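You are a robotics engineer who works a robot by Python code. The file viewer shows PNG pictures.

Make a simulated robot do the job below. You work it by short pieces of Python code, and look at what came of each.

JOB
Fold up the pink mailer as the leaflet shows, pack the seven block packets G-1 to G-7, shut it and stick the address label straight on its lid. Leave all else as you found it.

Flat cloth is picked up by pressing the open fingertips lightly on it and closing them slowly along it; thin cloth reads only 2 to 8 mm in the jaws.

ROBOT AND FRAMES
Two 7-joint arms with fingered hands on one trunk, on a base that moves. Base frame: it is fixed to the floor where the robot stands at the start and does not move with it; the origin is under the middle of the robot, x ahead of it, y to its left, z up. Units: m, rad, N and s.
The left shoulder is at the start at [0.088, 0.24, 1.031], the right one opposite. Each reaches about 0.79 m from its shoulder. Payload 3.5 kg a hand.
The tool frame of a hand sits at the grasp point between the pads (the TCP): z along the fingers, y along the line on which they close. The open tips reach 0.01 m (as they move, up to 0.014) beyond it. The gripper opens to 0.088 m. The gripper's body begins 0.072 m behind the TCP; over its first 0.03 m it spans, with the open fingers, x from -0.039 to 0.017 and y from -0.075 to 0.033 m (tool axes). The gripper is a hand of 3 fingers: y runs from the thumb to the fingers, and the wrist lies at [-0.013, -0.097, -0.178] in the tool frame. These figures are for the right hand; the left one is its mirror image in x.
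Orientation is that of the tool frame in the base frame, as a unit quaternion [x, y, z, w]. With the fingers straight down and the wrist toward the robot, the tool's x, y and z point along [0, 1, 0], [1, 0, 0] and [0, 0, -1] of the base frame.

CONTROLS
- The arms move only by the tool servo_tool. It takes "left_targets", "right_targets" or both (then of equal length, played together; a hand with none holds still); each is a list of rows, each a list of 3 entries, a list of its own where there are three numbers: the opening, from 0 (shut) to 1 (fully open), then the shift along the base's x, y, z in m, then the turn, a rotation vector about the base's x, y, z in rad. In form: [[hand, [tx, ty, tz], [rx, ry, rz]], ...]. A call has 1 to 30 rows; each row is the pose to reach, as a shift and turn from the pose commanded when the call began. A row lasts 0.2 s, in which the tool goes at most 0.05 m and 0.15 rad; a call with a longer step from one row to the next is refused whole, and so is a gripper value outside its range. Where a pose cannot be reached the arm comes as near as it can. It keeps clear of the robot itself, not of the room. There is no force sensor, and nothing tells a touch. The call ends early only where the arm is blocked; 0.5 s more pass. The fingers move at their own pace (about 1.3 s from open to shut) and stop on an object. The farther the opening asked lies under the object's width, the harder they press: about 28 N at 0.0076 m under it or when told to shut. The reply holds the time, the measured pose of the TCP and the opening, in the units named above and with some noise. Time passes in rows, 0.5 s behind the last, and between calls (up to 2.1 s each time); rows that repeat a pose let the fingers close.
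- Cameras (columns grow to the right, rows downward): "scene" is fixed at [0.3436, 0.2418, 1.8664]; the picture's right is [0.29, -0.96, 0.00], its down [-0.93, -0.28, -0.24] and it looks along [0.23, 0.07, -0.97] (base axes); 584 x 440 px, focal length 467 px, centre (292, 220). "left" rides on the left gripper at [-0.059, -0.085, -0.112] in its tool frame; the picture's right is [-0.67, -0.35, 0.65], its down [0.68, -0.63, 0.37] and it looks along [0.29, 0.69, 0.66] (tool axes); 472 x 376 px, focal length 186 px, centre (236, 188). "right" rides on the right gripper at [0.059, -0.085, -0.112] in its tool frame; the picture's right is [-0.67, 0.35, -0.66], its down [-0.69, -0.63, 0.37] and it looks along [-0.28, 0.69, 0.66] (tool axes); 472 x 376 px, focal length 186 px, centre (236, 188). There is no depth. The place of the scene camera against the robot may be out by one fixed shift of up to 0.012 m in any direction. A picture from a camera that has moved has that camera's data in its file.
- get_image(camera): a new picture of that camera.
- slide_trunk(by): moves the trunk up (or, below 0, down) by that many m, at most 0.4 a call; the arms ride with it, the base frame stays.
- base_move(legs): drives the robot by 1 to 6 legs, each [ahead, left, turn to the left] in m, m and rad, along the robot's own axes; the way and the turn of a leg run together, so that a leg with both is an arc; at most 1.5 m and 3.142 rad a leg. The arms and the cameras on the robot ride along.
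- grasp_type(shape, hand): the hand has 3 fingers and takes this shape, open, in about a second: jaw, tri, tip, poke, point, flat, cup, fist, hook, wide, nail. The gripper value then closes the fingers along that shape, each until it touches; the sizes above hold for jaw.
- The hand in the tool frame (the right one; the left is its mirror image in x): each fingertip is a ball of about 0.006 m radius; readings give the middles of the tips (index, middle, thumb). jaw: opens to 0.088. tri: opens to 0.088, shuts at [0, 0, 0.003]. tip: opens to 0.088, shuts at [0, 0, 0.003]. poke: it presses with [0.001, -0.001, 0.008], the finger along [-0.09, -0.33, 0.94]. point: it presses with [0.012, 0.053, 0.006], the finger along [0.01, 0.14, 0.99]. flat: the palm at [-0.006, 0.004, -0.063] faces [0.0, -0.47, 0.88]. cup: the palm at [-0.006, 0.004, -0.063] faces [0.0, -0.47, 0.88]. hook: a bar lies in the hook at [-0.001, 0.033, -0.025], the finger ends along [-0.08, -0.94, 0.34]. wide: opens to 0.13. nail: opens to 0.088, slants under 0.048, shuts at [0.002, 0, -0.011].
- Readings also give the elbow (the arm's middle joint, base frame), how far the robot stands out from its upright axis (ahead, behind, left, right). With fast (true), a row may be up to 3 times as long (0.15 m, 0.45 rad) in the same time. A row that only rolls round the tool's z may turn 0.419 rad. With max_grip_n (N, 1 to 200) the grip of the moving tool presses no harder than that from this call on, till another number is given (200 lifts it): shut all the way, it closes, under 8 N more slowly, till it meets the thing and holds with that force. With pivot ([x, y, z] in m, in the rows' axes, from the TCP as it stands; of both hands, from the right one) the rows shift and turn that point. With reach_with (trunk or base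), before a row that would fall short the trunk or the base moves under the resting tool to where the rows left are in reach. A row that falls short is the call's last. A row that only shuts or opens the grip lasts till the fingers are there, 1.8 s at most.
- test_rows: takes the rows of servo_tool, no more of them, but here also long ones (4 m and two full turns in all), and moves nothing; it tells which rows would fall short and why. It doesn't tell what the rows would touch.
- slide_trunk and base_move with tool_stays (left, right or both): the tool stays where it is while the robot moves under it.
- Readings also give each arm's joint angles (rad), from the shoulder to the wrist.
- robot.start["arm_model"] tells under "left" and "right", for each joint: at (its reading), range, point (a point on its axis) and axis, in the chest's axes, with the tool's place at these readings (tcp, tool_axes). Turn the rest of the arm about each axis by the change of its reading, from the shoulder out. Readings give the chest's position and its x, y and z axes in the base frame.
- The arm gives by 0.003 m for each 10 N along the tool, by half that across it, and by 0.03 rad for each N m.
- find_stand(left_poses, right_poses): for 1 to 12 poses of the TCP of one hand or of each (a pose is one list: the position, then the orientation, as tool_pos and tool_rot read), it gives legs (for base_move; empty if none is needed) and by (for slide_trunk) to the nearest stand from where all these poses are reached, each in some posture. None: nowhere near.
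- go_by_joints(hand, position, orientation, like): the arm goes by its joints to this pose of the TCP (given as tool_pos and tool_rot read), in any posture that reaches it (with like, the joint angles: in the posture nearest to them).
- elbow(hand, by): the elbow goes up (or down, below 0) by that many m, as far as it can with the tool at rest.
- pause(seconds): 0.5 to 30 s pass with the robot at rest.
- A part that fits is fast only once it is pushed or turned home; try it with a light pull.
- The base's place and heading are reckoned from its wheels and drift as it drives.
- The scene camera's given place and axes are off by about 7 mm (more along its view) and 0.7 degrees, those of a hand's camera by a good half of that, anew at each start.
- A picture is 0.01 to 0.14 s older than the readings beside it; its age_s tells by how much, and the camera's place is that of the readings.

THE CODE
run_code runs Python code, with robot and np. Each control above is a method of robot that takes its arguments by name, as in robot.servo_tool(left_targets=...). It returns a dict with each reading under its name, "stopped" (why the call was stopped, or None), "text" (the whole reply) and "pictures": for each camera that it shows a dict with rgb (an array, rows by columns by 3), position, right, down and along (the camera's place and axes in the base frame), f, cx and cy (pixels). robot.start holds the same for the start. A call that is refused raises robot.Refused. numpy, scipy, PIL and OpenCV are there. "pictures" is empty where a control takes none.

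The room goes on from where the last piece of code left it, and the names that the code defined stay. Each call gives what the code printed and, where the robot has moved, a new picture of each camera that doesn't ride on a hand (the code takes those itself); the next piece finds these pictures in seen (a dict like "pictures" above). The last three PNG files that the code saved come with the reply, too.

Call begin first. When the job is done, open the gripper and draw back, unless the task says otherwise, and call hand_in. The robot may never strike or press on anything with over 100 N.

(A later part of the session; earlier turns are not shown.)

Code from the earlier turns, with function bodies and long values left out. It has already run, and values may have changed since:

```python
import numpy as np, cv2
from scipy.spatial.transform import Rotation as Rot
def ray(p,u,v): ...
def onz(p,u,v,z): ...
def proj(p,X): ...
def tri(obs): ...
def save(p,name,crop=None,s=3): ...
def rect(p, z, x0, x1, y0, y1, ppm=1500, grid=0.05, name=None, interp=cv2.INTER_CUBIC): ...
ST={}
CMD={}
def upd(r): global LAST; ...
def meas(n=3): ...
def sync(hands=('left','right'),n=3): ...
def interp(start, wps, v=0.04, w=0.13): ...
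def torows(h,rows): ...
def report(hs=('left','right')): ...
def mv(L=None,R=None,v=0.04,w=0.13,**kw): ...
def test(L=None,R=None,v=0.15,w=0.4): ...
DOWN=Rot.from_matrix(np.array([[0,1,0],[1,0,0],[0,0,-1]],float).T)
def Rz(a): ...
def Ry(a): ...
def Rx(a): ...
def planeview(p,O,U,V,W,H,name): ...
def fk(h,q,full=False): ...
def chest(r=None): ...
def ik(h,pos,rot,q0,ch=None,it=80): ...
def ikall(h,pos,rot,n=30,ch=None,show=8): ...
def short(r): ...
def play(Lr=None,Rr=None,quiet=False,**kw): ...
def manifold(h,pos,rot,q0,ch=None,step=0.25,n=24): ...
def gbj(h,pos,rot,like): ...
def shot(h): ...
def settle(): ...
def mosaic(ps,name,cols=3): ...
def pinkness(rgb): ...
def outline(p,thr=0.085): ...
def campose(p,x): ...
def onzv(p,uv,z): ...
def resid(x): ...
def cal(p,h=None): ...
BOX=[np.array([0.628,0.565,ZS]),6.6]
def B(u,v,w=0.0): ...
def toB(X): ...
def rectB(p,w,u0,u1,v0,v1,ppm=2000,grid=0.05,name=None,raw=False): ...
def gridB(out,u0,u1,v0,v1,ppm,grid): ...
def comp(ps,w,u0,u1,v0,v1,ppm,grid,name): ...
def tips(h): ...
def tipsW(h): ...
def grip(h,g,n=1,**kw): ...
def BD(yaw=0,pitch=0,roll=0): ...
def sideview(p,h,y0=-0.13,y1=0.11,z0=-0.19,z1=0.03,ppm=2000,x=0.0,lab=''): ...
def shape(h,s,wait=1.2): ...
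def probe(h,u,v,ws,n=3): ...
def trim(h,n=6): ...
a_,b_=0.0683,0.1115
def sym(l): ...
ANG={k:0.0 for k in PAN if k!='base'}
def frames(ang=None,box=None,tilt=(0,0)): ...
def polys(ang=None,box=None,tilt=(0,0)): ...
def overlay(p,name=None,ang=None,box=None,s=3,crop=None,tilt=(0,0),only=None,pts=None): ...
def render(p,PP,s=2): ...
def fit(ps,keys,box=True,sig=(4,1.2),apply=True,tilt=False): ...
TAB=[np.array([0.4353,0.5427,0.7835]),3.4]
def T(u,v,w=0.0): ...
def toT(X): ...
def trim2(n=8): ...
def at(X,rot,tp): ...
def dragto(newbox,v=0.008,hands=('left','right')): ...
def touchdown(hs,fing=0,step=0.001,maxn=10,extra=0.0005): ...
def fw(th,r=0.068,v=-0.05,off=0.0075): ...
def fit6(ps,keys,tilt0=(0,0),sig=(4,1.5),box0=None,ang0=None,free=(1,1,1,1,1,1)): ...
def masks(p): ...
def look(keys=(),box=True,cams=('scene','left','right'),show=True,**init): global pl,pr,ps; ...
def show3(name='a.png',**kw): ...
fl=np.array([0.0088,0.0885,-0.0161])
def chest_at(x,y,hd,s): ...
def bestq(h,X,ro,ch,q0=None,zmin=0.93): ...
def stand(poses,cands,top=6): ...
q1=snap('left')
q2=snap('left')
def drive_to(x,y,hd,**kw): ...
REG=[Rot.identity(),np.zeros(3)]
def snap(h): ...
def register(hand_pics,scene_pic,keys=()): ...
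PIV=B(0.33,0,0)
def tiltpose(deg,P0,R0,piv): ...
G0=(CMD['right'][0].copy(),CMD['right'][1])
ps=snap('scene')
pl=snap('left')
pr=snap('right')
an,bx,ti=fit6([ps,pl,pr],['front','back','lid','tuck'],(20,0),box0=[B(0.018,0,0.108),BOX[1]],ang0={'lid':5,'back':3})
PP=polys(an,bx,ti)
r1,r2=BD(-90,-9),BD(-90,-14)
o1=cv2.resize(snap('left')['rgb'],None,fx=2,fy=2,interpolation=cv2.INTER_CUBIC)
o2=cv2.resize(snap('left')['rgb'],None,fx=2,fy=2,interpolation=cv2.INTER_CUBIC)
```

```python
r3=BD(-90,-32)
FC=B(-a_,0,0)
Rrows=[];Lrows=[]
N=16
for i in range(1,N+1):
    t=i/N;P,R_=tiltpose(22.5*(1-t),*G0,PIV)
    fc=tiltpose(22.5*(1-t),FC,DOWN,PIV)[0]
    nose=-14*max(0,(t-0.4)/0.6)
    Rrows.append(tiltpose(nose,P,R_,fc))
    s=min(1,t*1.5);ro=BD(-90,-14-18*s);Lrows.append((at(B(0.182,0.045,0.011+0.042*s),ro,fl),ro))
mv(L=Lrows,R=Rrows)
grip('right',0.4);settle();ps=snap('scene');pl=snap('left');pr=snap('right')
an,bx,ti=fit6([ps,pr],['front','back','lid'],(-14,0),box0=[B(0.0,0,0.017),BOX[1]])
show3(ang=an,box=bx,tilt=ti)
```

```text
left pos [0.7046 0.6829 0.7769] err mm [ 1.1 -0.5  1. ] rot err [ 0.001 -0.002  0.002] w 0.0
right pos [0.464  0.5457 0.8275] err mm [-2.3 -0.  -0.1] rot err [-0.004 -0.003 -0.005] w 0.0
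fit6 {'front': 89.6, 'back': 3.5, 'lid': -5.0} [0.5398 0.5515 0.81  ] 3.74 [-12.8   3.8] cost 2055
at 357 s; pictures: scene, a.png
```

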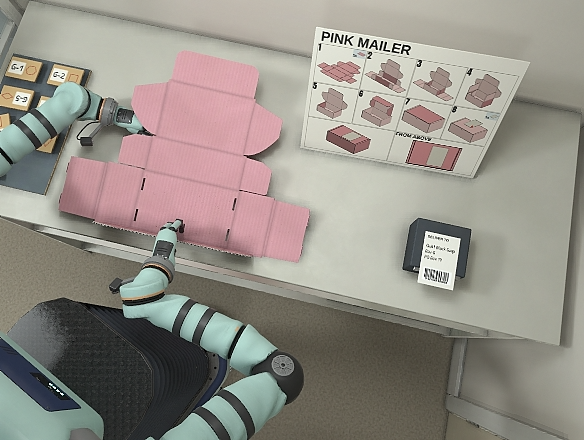

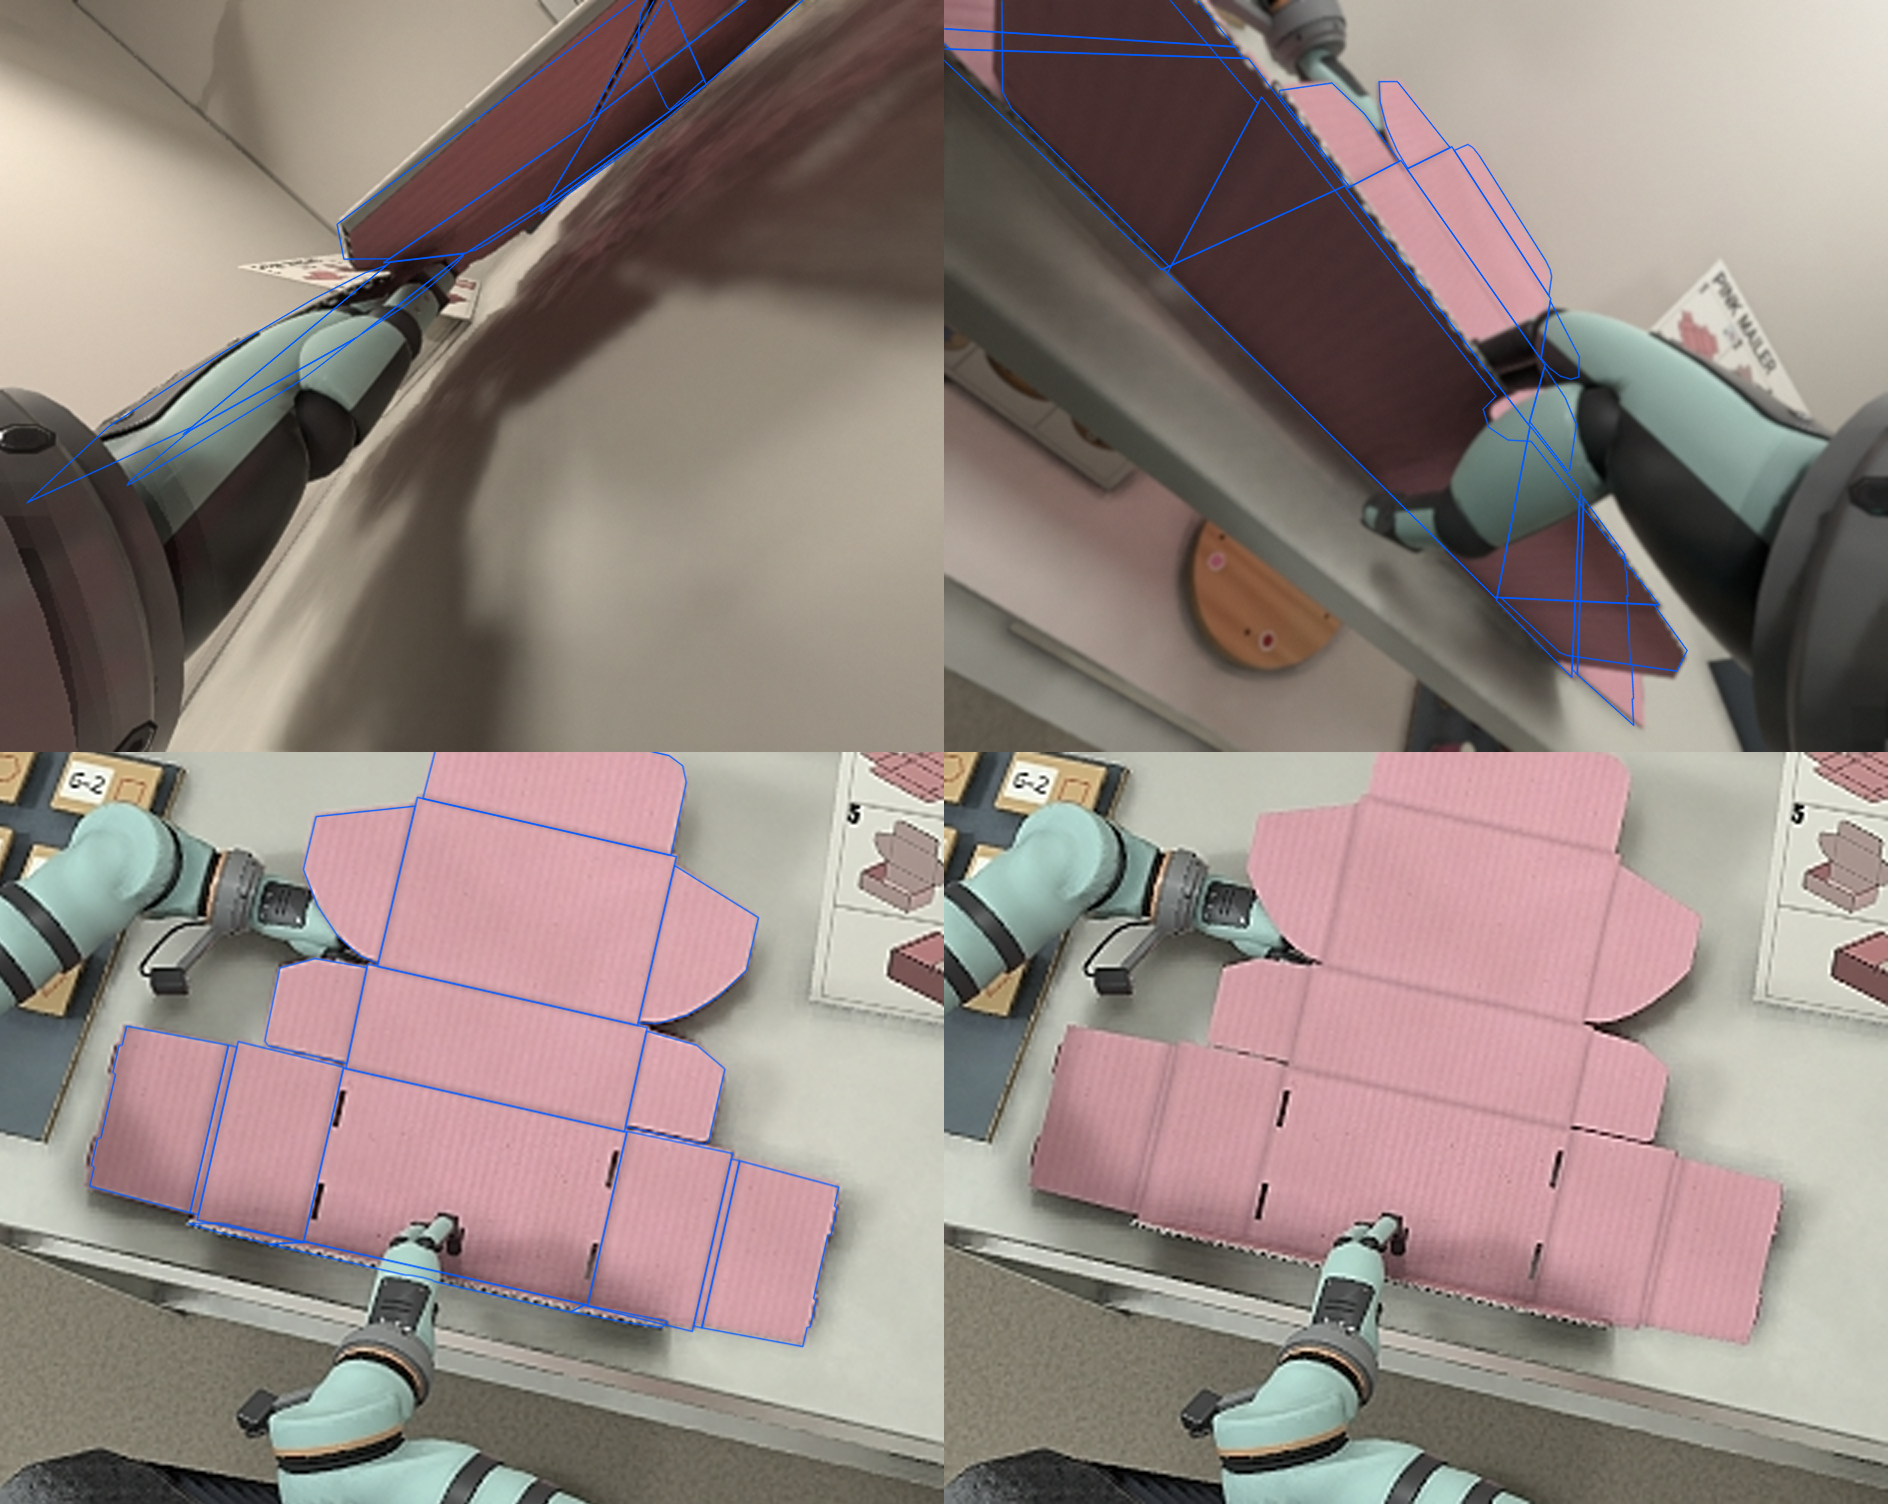

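```python
BOX[:]=[np.array([bx[0][0]+0.002,bx[0][1],0.7835]),bx[1]]
thf=np.array([-0.0336,0.0488,-0.0403])
print('thumb',np.round(toB(CMD['left'][0]+CMD['left'][1].apply(thf)),4))
up=-CMD['right'][1].apply([0,0,1])
mv(R=[(CMD['right'][0]+up*0.07,None,None,4),(B(-0.03,0,0.13),BD(30),0.6),(B(0.01,0.01,0.11),BD(80),0.7),(B(0.01,0.01,0.055),)],quiet=True)
def bw(th,r=0.068,v=0.075,off=0.009):
    t=np.radians(th);return B(a_+r*np.cos(t)+off*np.sin(t),v,r*np.sin(t)-off*np.cos(t))
r4=BD(-92,-30)
mv(R=[(B(0.01,0.01,0.004),None,None,10)],L=[(None,None,None,3),(at(bw(48,r=0.076),r4,thf),r4,None,7)],max_grip_n=200)
look(['back','lid'],back=48,cams=('scene','right'))
```

```text
thumb [0.1373 0.0996 0.0525]
left pos [0.6947 0.6565 0.7756] err mm [-0.7 -1.2  0.9] rot err [-0.    -0.003  0.004] w 0.0
right pos [0.5498 0.5612 0.7917] err mm [-1.3 -1.   4.2] rot err [ 0.006 -0.004 -0.005] w 0.0623
fit {'back': 46.6, 'lid': 3.1} [0.5358 0.5487 0.7835] 1.32 cost 1526
at 364 s; pictures: scene, a.png
```

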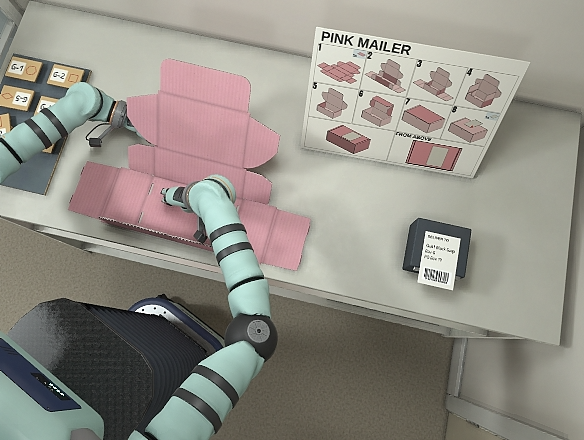

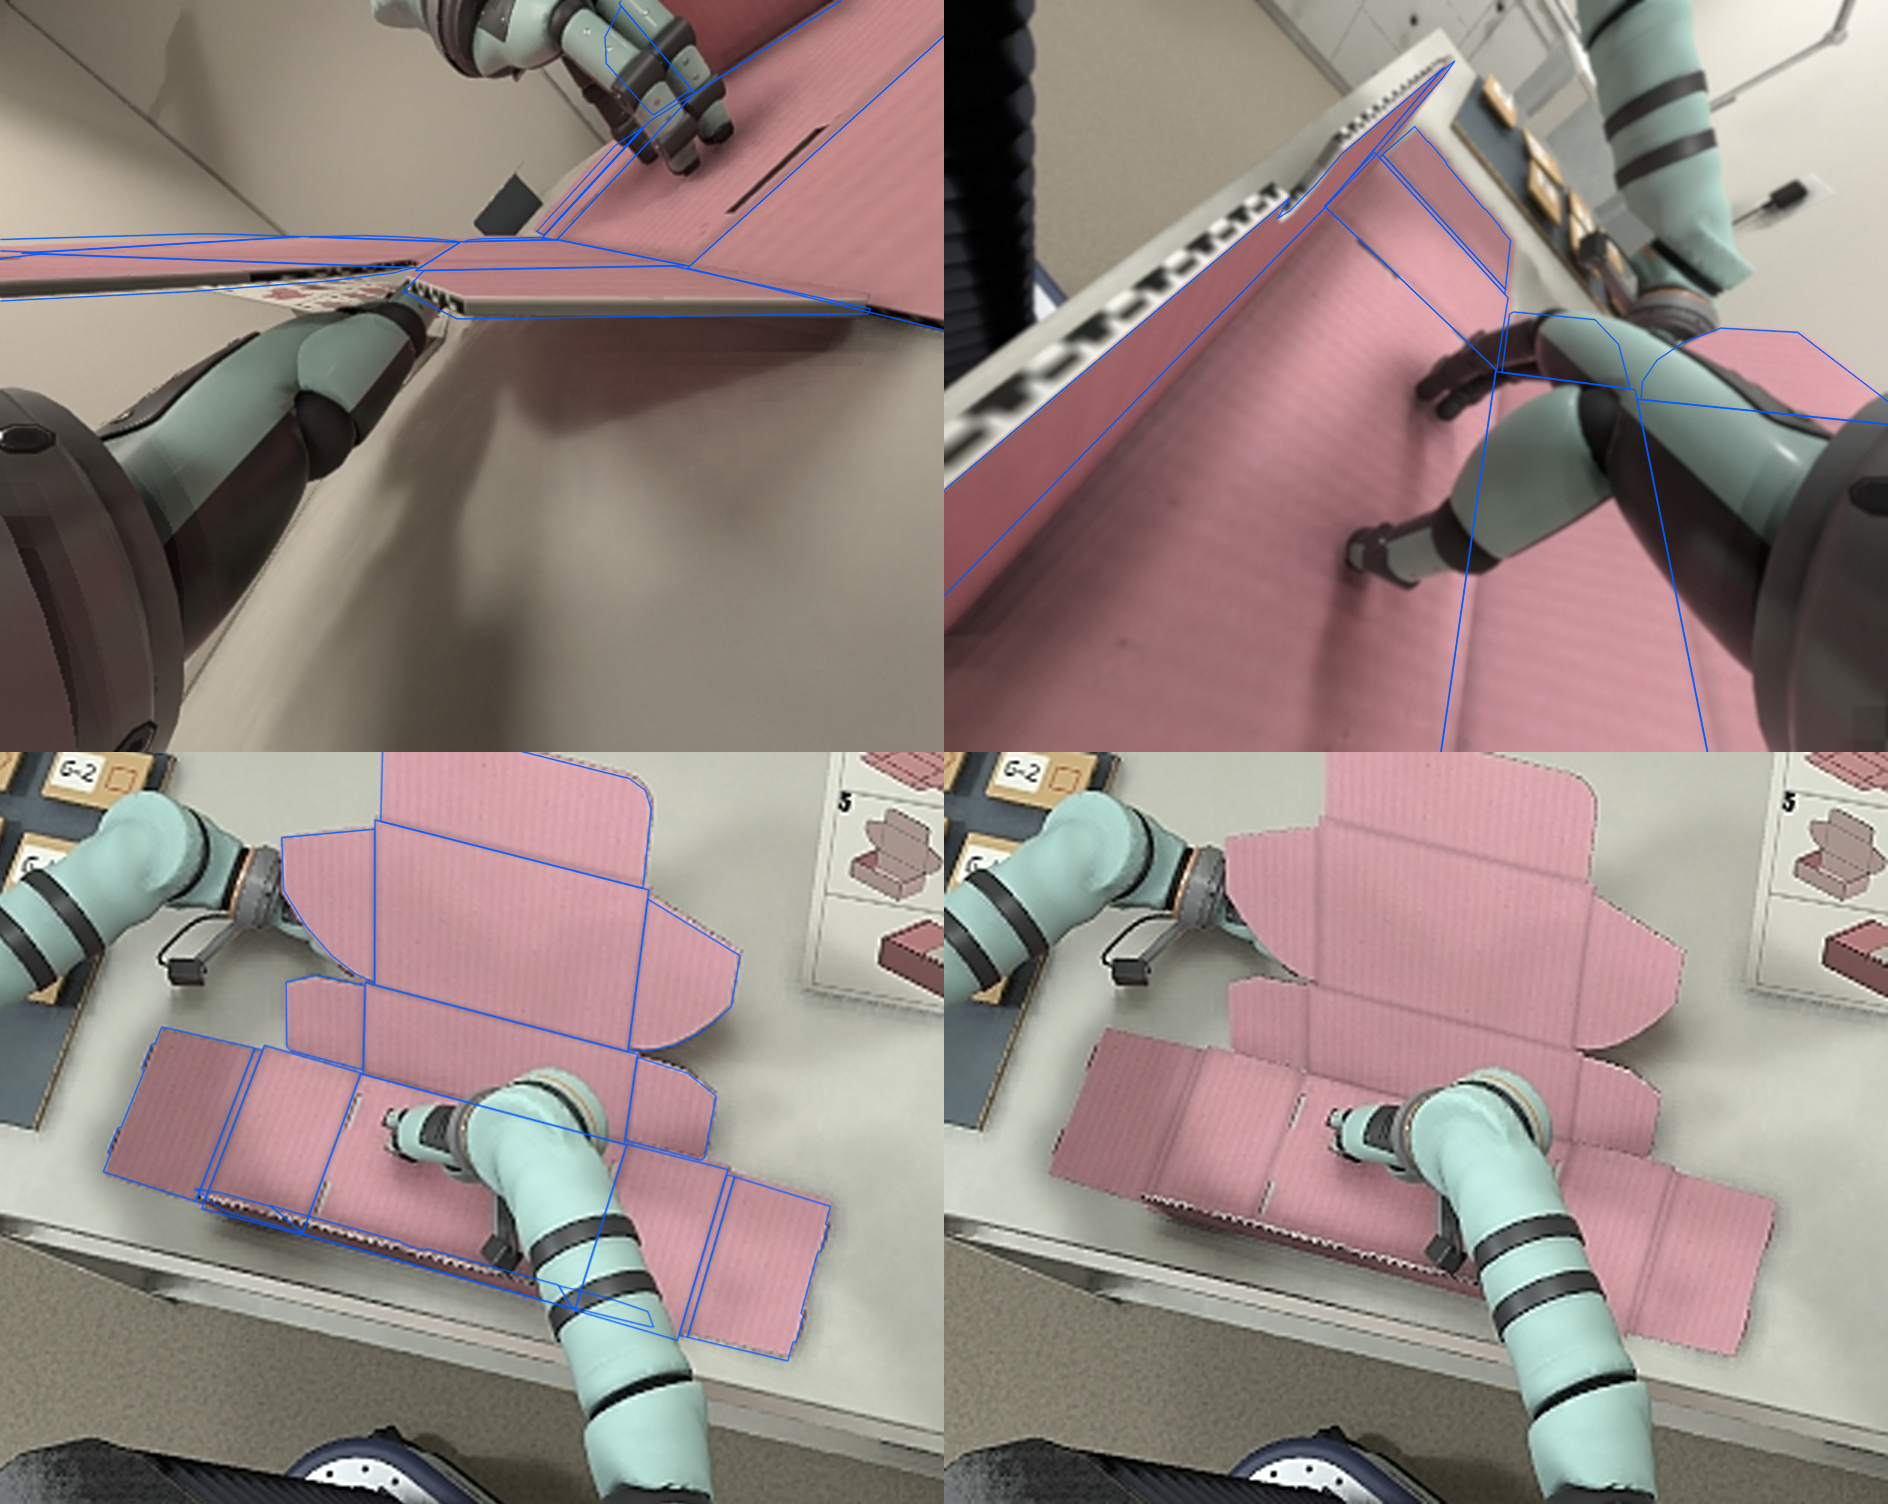

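```python
def lrot(t): return BD(-92-8*min(1,(t-45)/35),-28)
mv(L=[(at(bw(t,r=np.interp(t,[48,70],[0.074,0.068])),lrot(t),thf),lrot(t)) for t in range(50,86,5)])
look(['back','lid'],back=85,cams=('scene','right'),show=False)
mv(L=[(at(bw(t,r=np.interp(t,[48,70],[0.074,0.068])),lrot(t),thf),lrot(t)) for t in range(80,49,-5)])
mv(R=[(CMD['right'][0]+[0,0,0.03],None,None,3),(B(-0.005,0.02,0.10),BD(60),0.1),(B(-0.025,0.045,0.10),BD(10),0.1),(B(-0.025,0.045,0.03),)],quiet=True)
look(['back','lid'],back=50,cams=('scene','right'))
```

```text
left pos [0.6544 0.6427 0.7944] err mm [ 0.3 -1.8  2.4] rot err [-0.001  0.003  0.004] w 0.0
fit {'back': 87.0, 'lid': 0.6} [0.5341 0.5486 0.7835] 1.44 cost 1592
left pos [0.6884 0.6485 0.7768] err mm [-0.5 -1.3  1.3] rot err [-0.002  0.003  0.   ] w 0.0
fit {'back': 50.8, 'lid': -1.3} [0.5334 0.5491 0.7835] 3.41 cost 1289
at 373 s; pictures: scene, a.png
```

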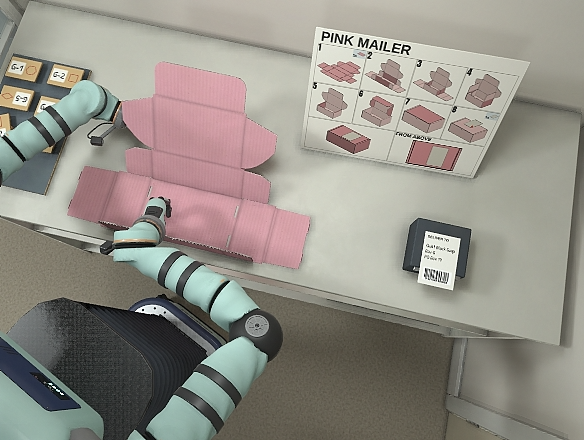

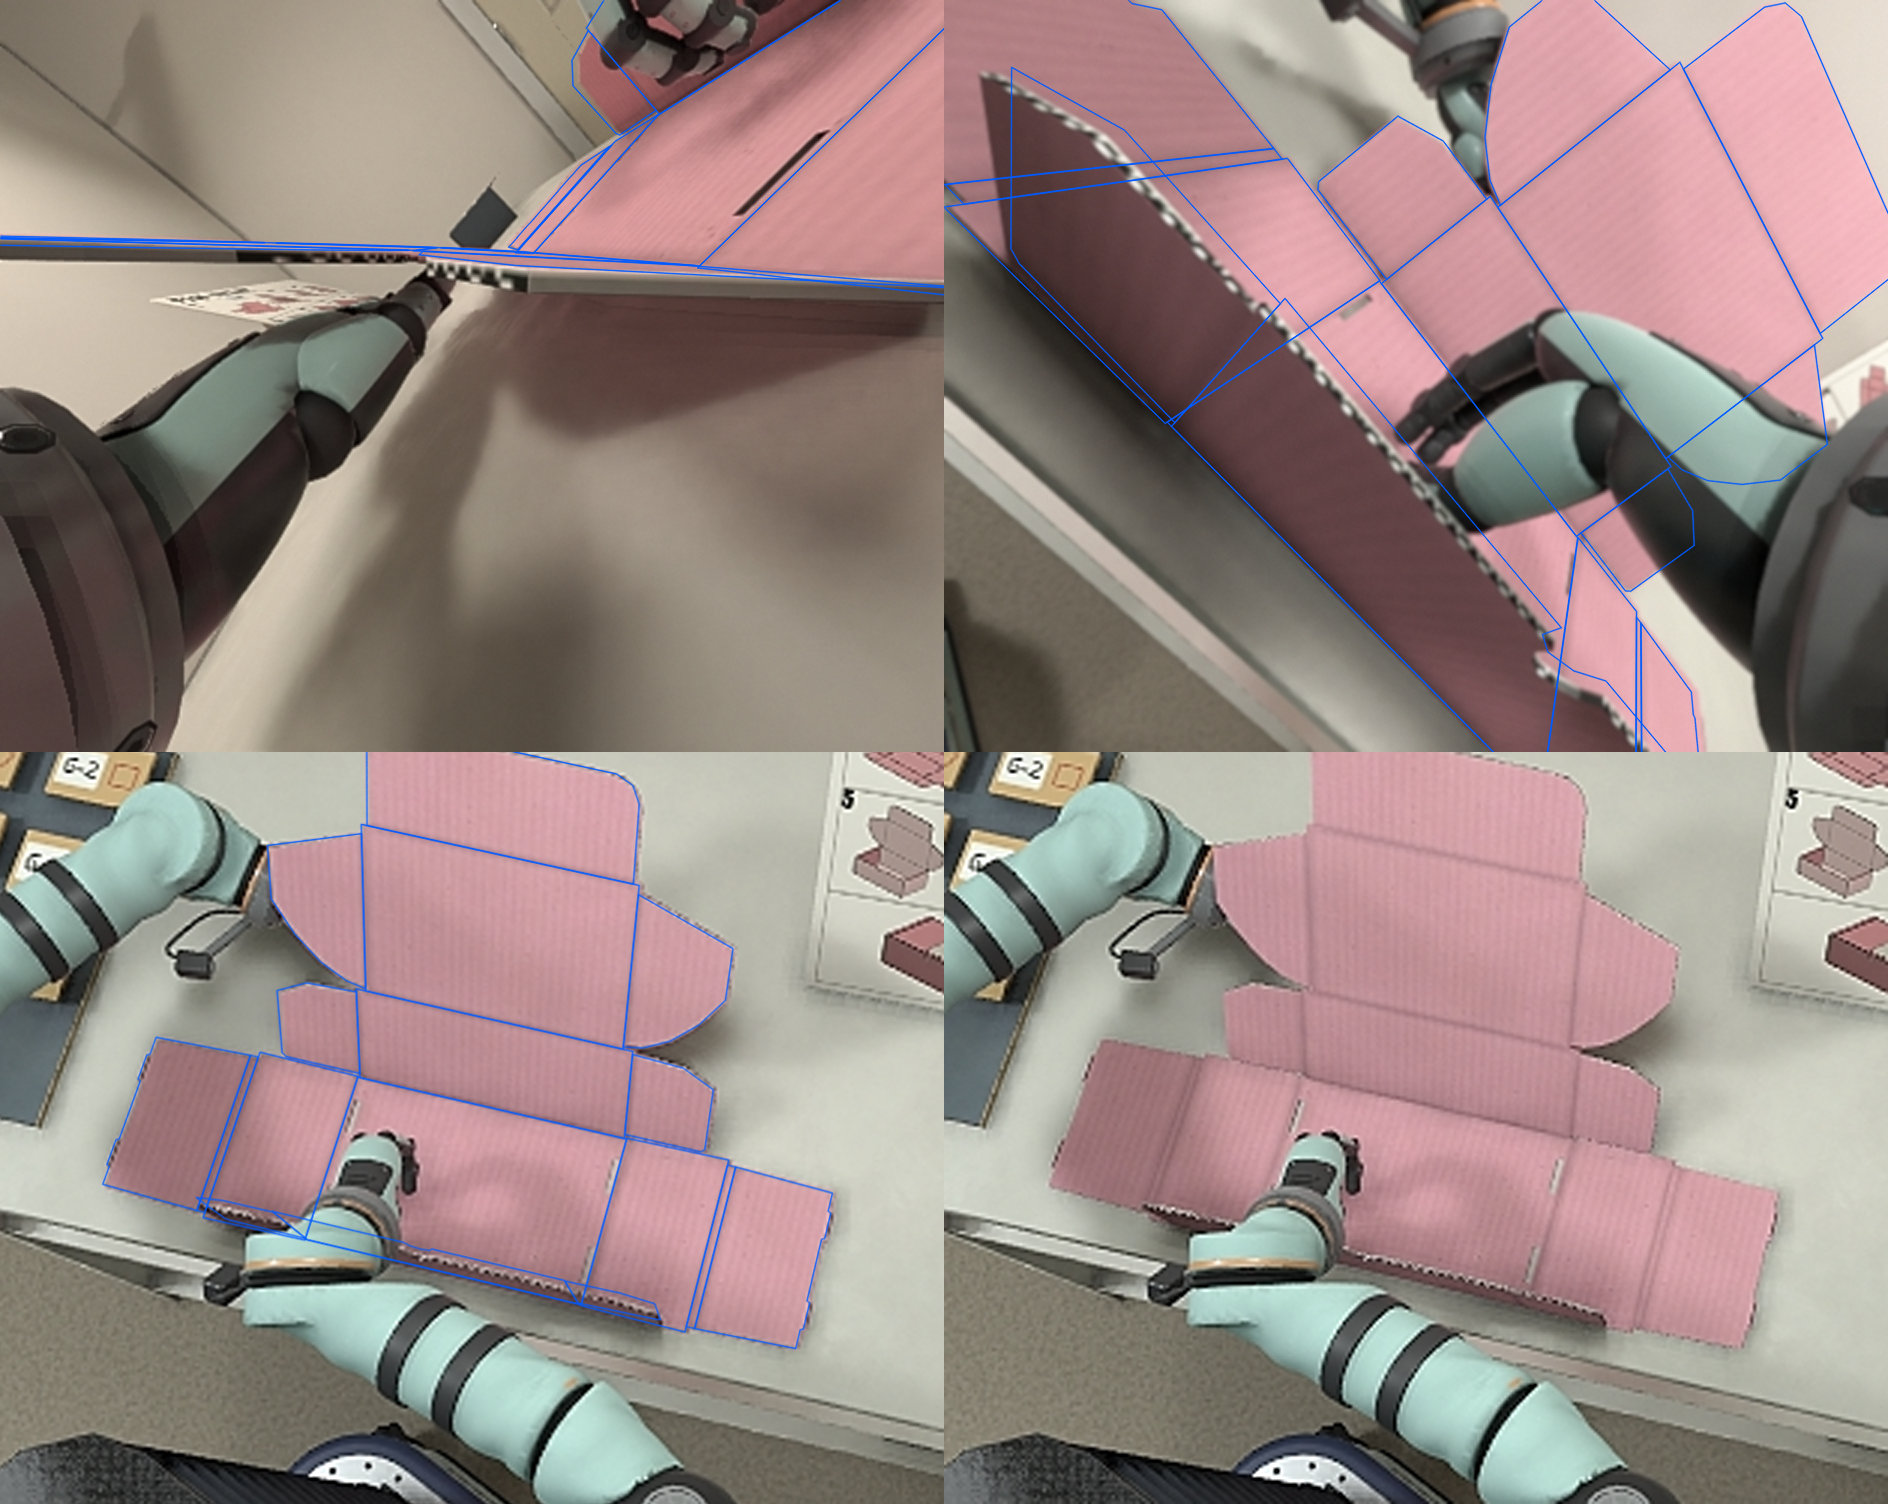

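```python
mv(R=[(B(-0.02,0.06,0.03),BD(5,2)),(B(-0.02,0.06,0.003),None,None,5)])
def lrot(t): return BD(-100,-28,0)
mv(L=[(at(bw(t,r=np.interp(t,[48,70],[0.074,0.068]),v=0.068),lrot(t),thf),lrot(t)) for t in range(50,101,5)])
look(['back','lid','front'],back=100,cams=('scene','right'),show=False)
mv(L=[(at(bw(t,v=0.068),lrot(t),thf),lrot(t)) for t in (104,108,112,116,119,121)])
look(['back','lid','front'],back=121,cams=('scene','right','left'))
```

```text
right pos [0.5105 0.6072 0.792 ] err mm [ 0.6 -0.6  5.5] rot err [ 0.    -0.007  0.001] w 0.0097
left pos [0.6309 0.6385 0.7954] err mm [ 0.1 -2.5  1.9] rot err [ 0.001 -0.003  0.004] w 0.0
fit {'back': 99.3, 'lid': 1.5, 'front': 92.7} [0.5328 0.5475 0.7835] 3.49 cost 1636
left pos [0.6055 0.6367 0.7907] err mm [-0.2 -1.4  2.8] rot err [-0.002  0.004  0.005] w 0.0
fit {'back': 122.0, 'lid': -1.8, 'front': 102.4} [0.5326 0.5486 0.7835] 3.38 cost 2791
at 380 s; pictures: scene, a.png
```

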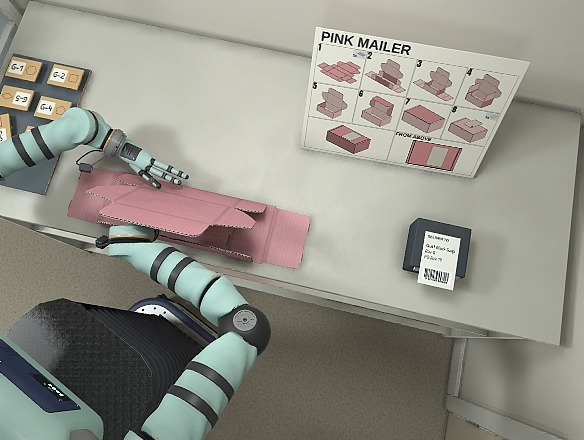

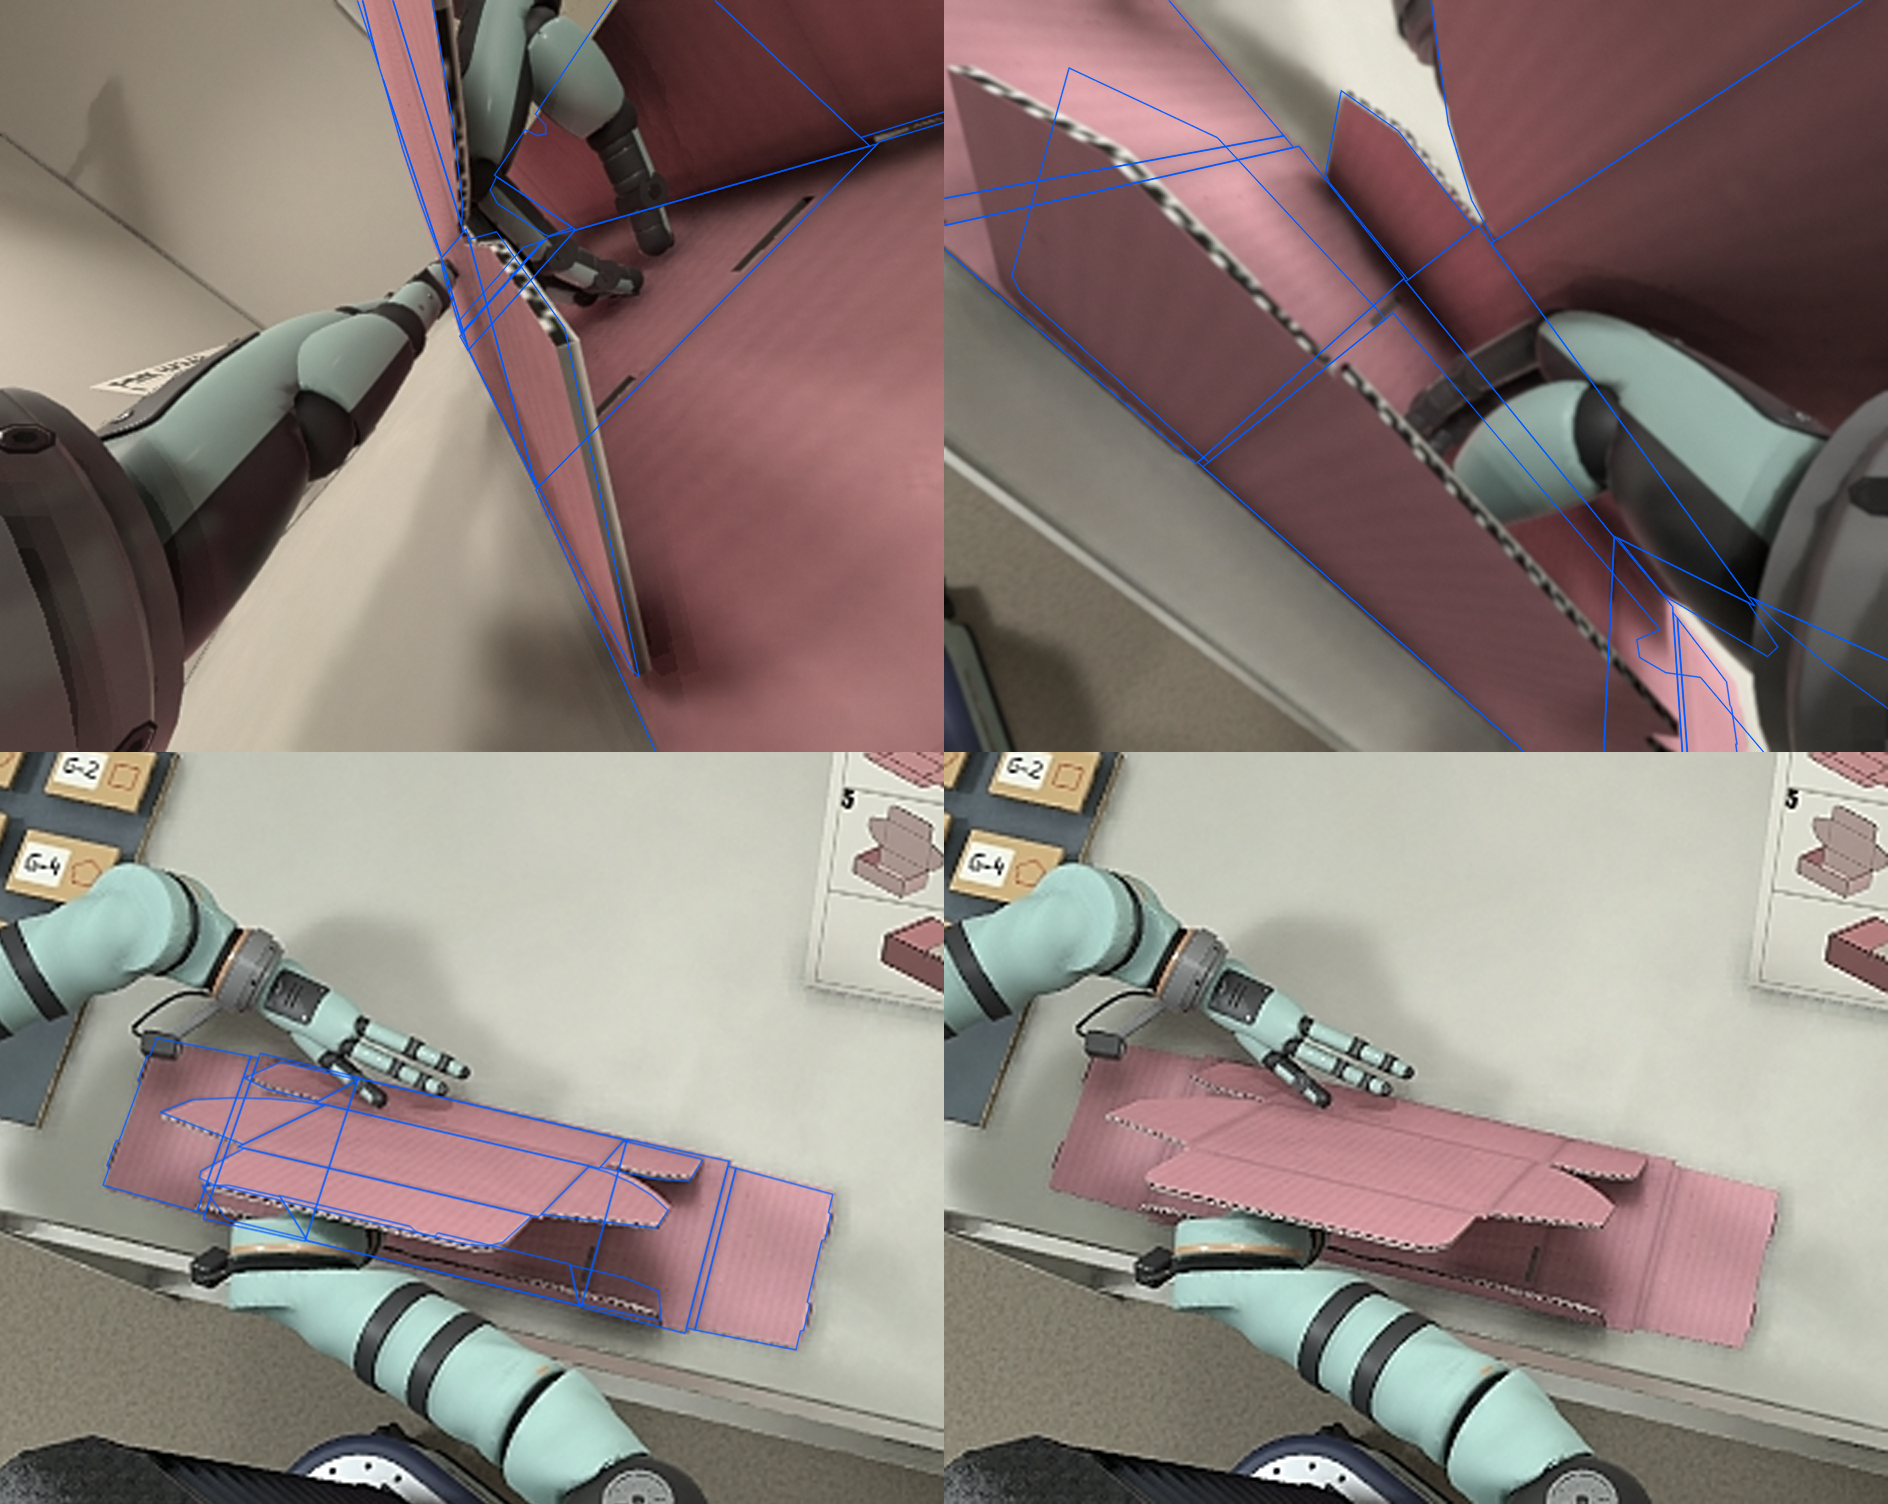

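```python
ANG['front']=91
mv(L=[(at(bw(t,v=0.068),lrot(t),thf),lrot(t)) for t in (116,110,104,98,92,86,80,75)])
upd(robot.pause(seconds=5))
look(['back','lid'],back=88,lid=0,box=False,cams=('scene','right','left'))
```

```text
left pos [0.6579 0.6415 0.791 ] err mm [-1.3 -0.7  2.6] rot err [ 0.001 -0.001  0.002] w 0.0
fit {'back': 78.9, 'lid': -0.1} [0.5326 0.5486 0.7835] 3.38 cost 2118
at 387 s; pictures: scene, a.png
```

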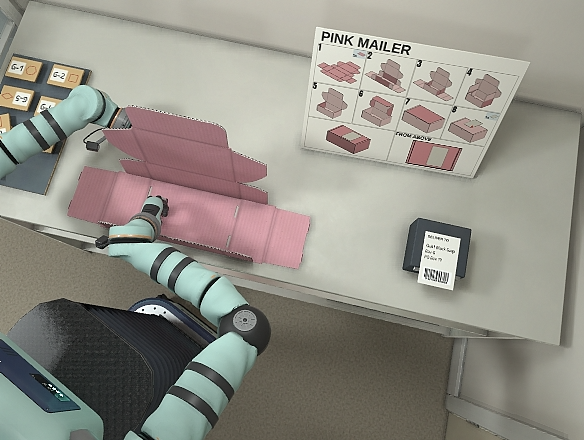

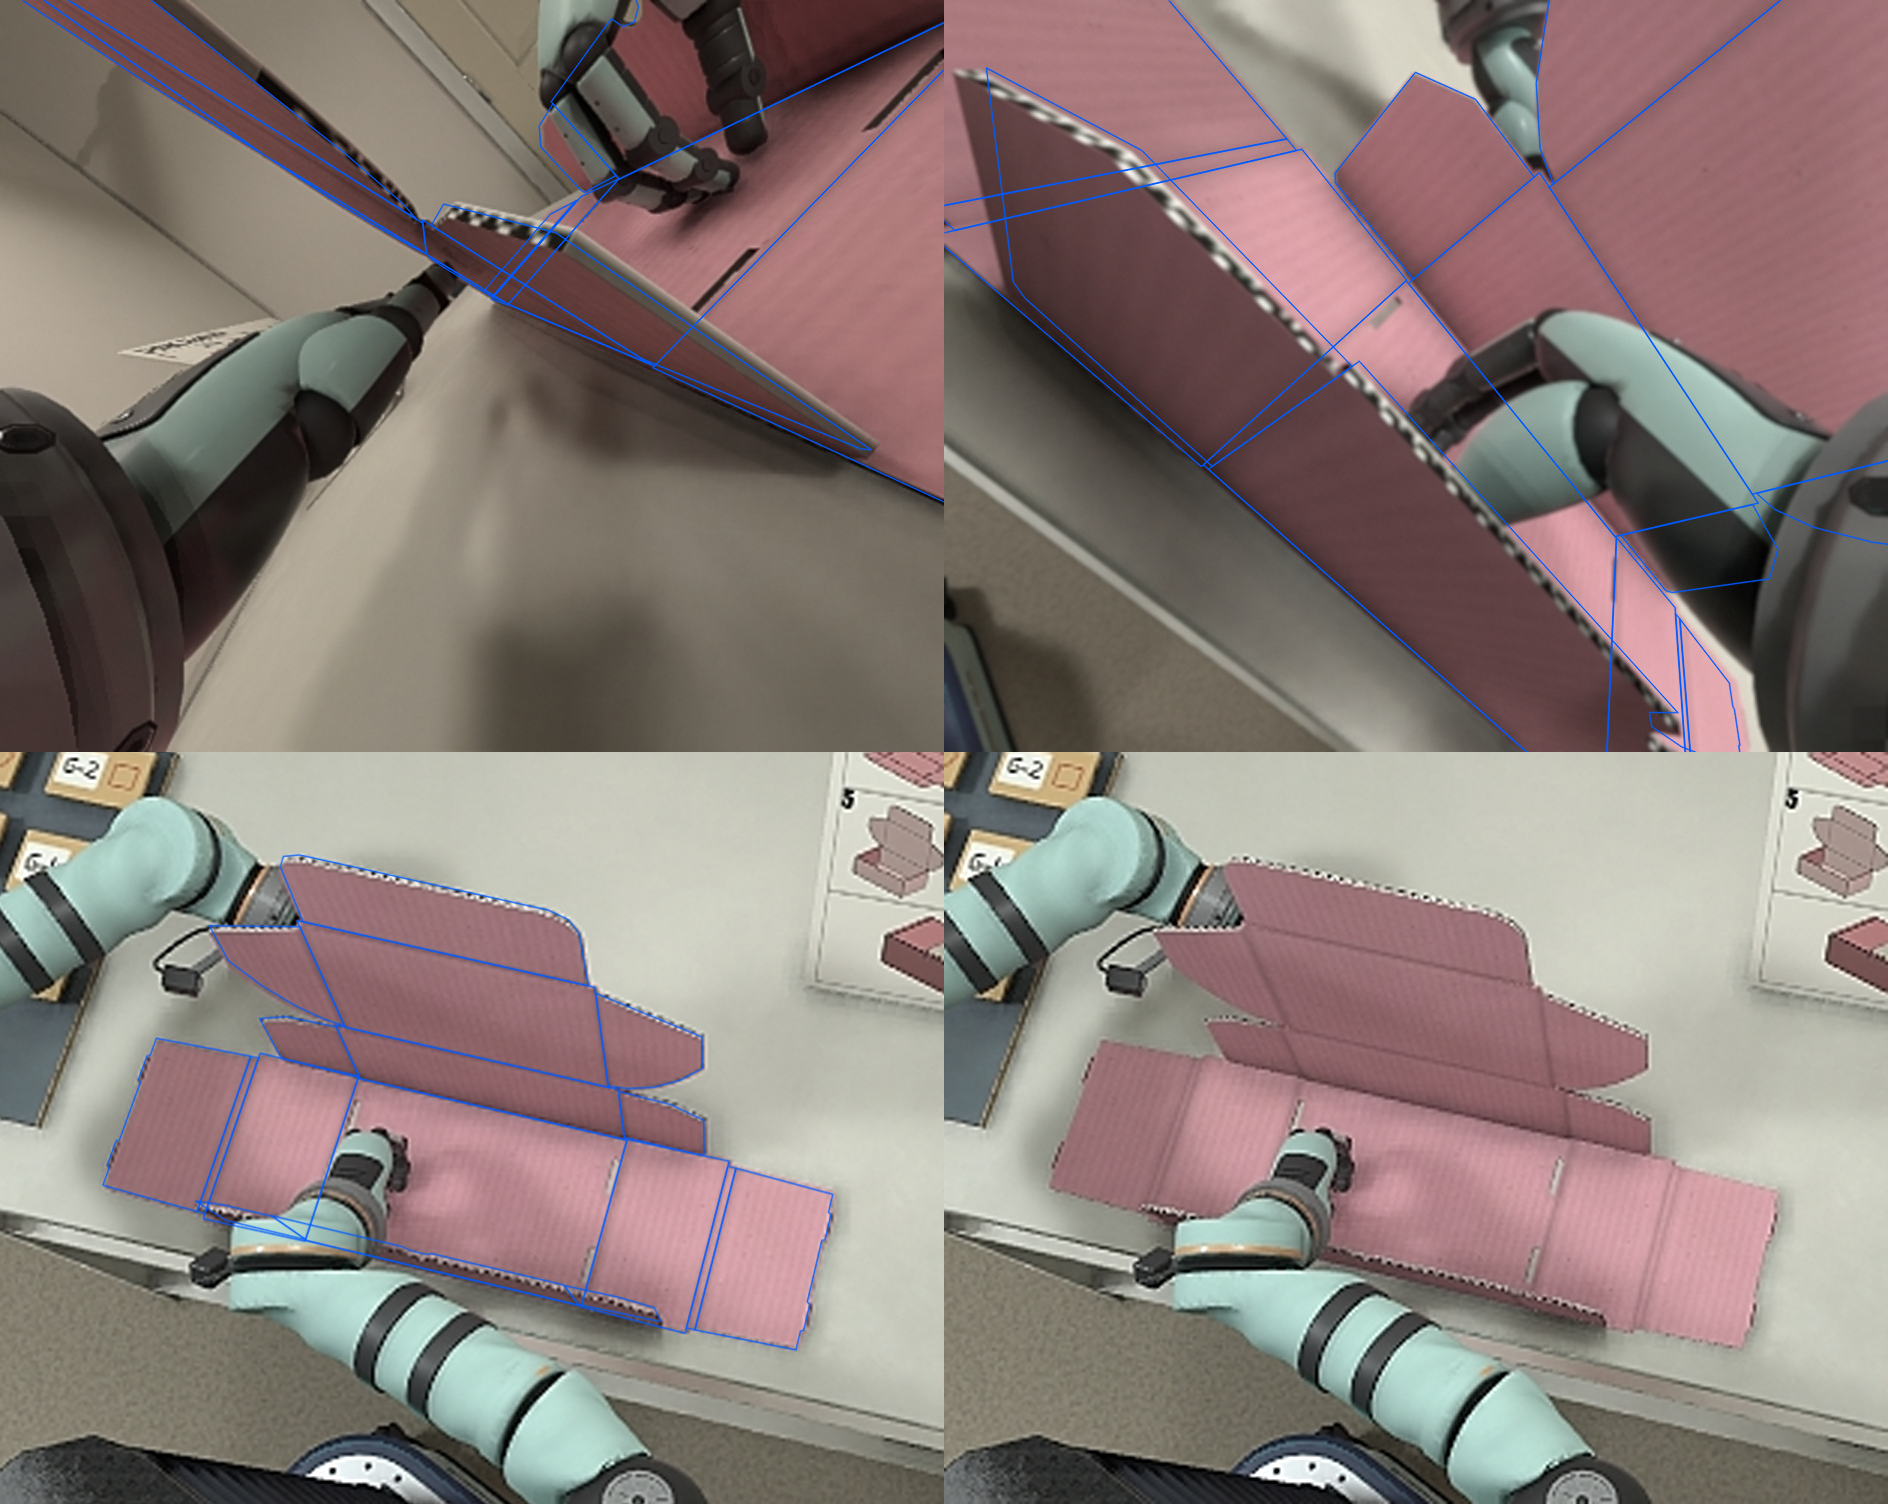

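```python
def backbend(tmax,hold):
    mv(L=[(at(bw(t,v=0.068),lrot(t),thf),lrot(t)) for t in list(range(80,int(tmax),5))+[tmax]],quiet=True)
    look(['back','lid'],back=tmax,box=False,cams=('scene',),show=False);report()
    upd(robot.pause(seconds=hold))
    mv(L=[(at(bw(t,v=0.068),lrot(t),thf),lrot(t)) for t in list(range(int(tmax)-4,74,-5))+[70]],quiet=True)
    for w in(0.5,5,15):
        upd(robot.pause(seconds=w));look(['back'],back=85,lid=0,box=False,cams=('scene',),show=False)
backbend(121,10)
```

```text
code25:71: RuntimeWarning: divide by zero encountered in scalar divide
  dx=-np.linalg.solve(A+lam*np.diag(np.diag(A))+1e-6*np.eye(len(x)),g);dx*=min(1,15/np.abs(dx).max());r2=res(x+dx)
fit {'back': 121.0, 'lid': -0.1} [0.5326 0.5486 0.7835] 3.38 cost 725
left pos [0.6064 0.6369 0.7911] err mm [ 0.7 -2.2  3.2] rot err [0.001 0.004 0.007] w 0.0
right pos [0.5091 0.6078 0.7928] err mm [-0.8 -0.   6.3] rot err [ 0.003 -0.009 -0.001] w 0.0095
fit {'back': 91.0} [0.5326 0.5486 0.7835] 3.38 cost 732
fit {'back': 91.0} [0.5326 0.5486 0.7835] 3.38 cost 733
fit {'back': 91.0} [0.5326 0.5486 0.7835] 3.38 cost 735
at 425 s; pictures: scene
```

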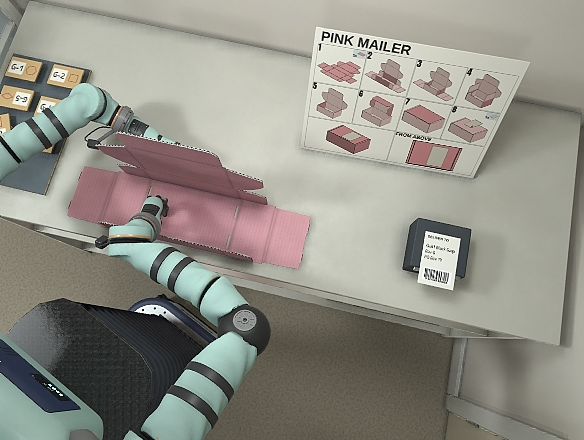

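```python
mv(L=[(at(B(0.115,0.21,0.07),BD(-95,-25),fl),BD(-95,-25))],R=[(CMD['right'][0]+[0,0,0.035],None,None,3),(B(-0.018,0.04,0.10),),(B(-0.014,-0.02,0.10),BD(80),0.8),(B(-0.014,-0.02,0.03),)],quiet=True)
shape('left','point');print(tips('left'))
trim2()
mv(R=[(B(-0.014,-0.02,0.03),BD(80)),(B(-0.014,-0.02,0.005),None,None,4)])
look(['back','front','beL','feL','beR','feR'])
```

```text
[[-0.0114  0.052  -0.0004]
 [ 0.0081 -0.0057 -0.0476]
 [-0.0148  0.0257 -0.023 ]]
left trim [ 0.4 -0.3  2. ] [-0.0012 -0.0006 -0.0024]
right trim [-1.6 -0.8  0.5] [-0.0021 -0.0019  0.0014]
right pos [0.5198 0.5286 0.7926] err mm [-0.   0.8  4.1] rot err [ 0.008 -0.006 -0.001] w 0.0708
fit {'back': 90.8, 'front': 88.3, 'beL': -0.2, 'feL': 1.8, 'beR': 0.7, 'feR': 1.6} [0.5322 0.5467 0.7835] 3.38 cost 3271
at 438 s; pictures: scene, a.png
```

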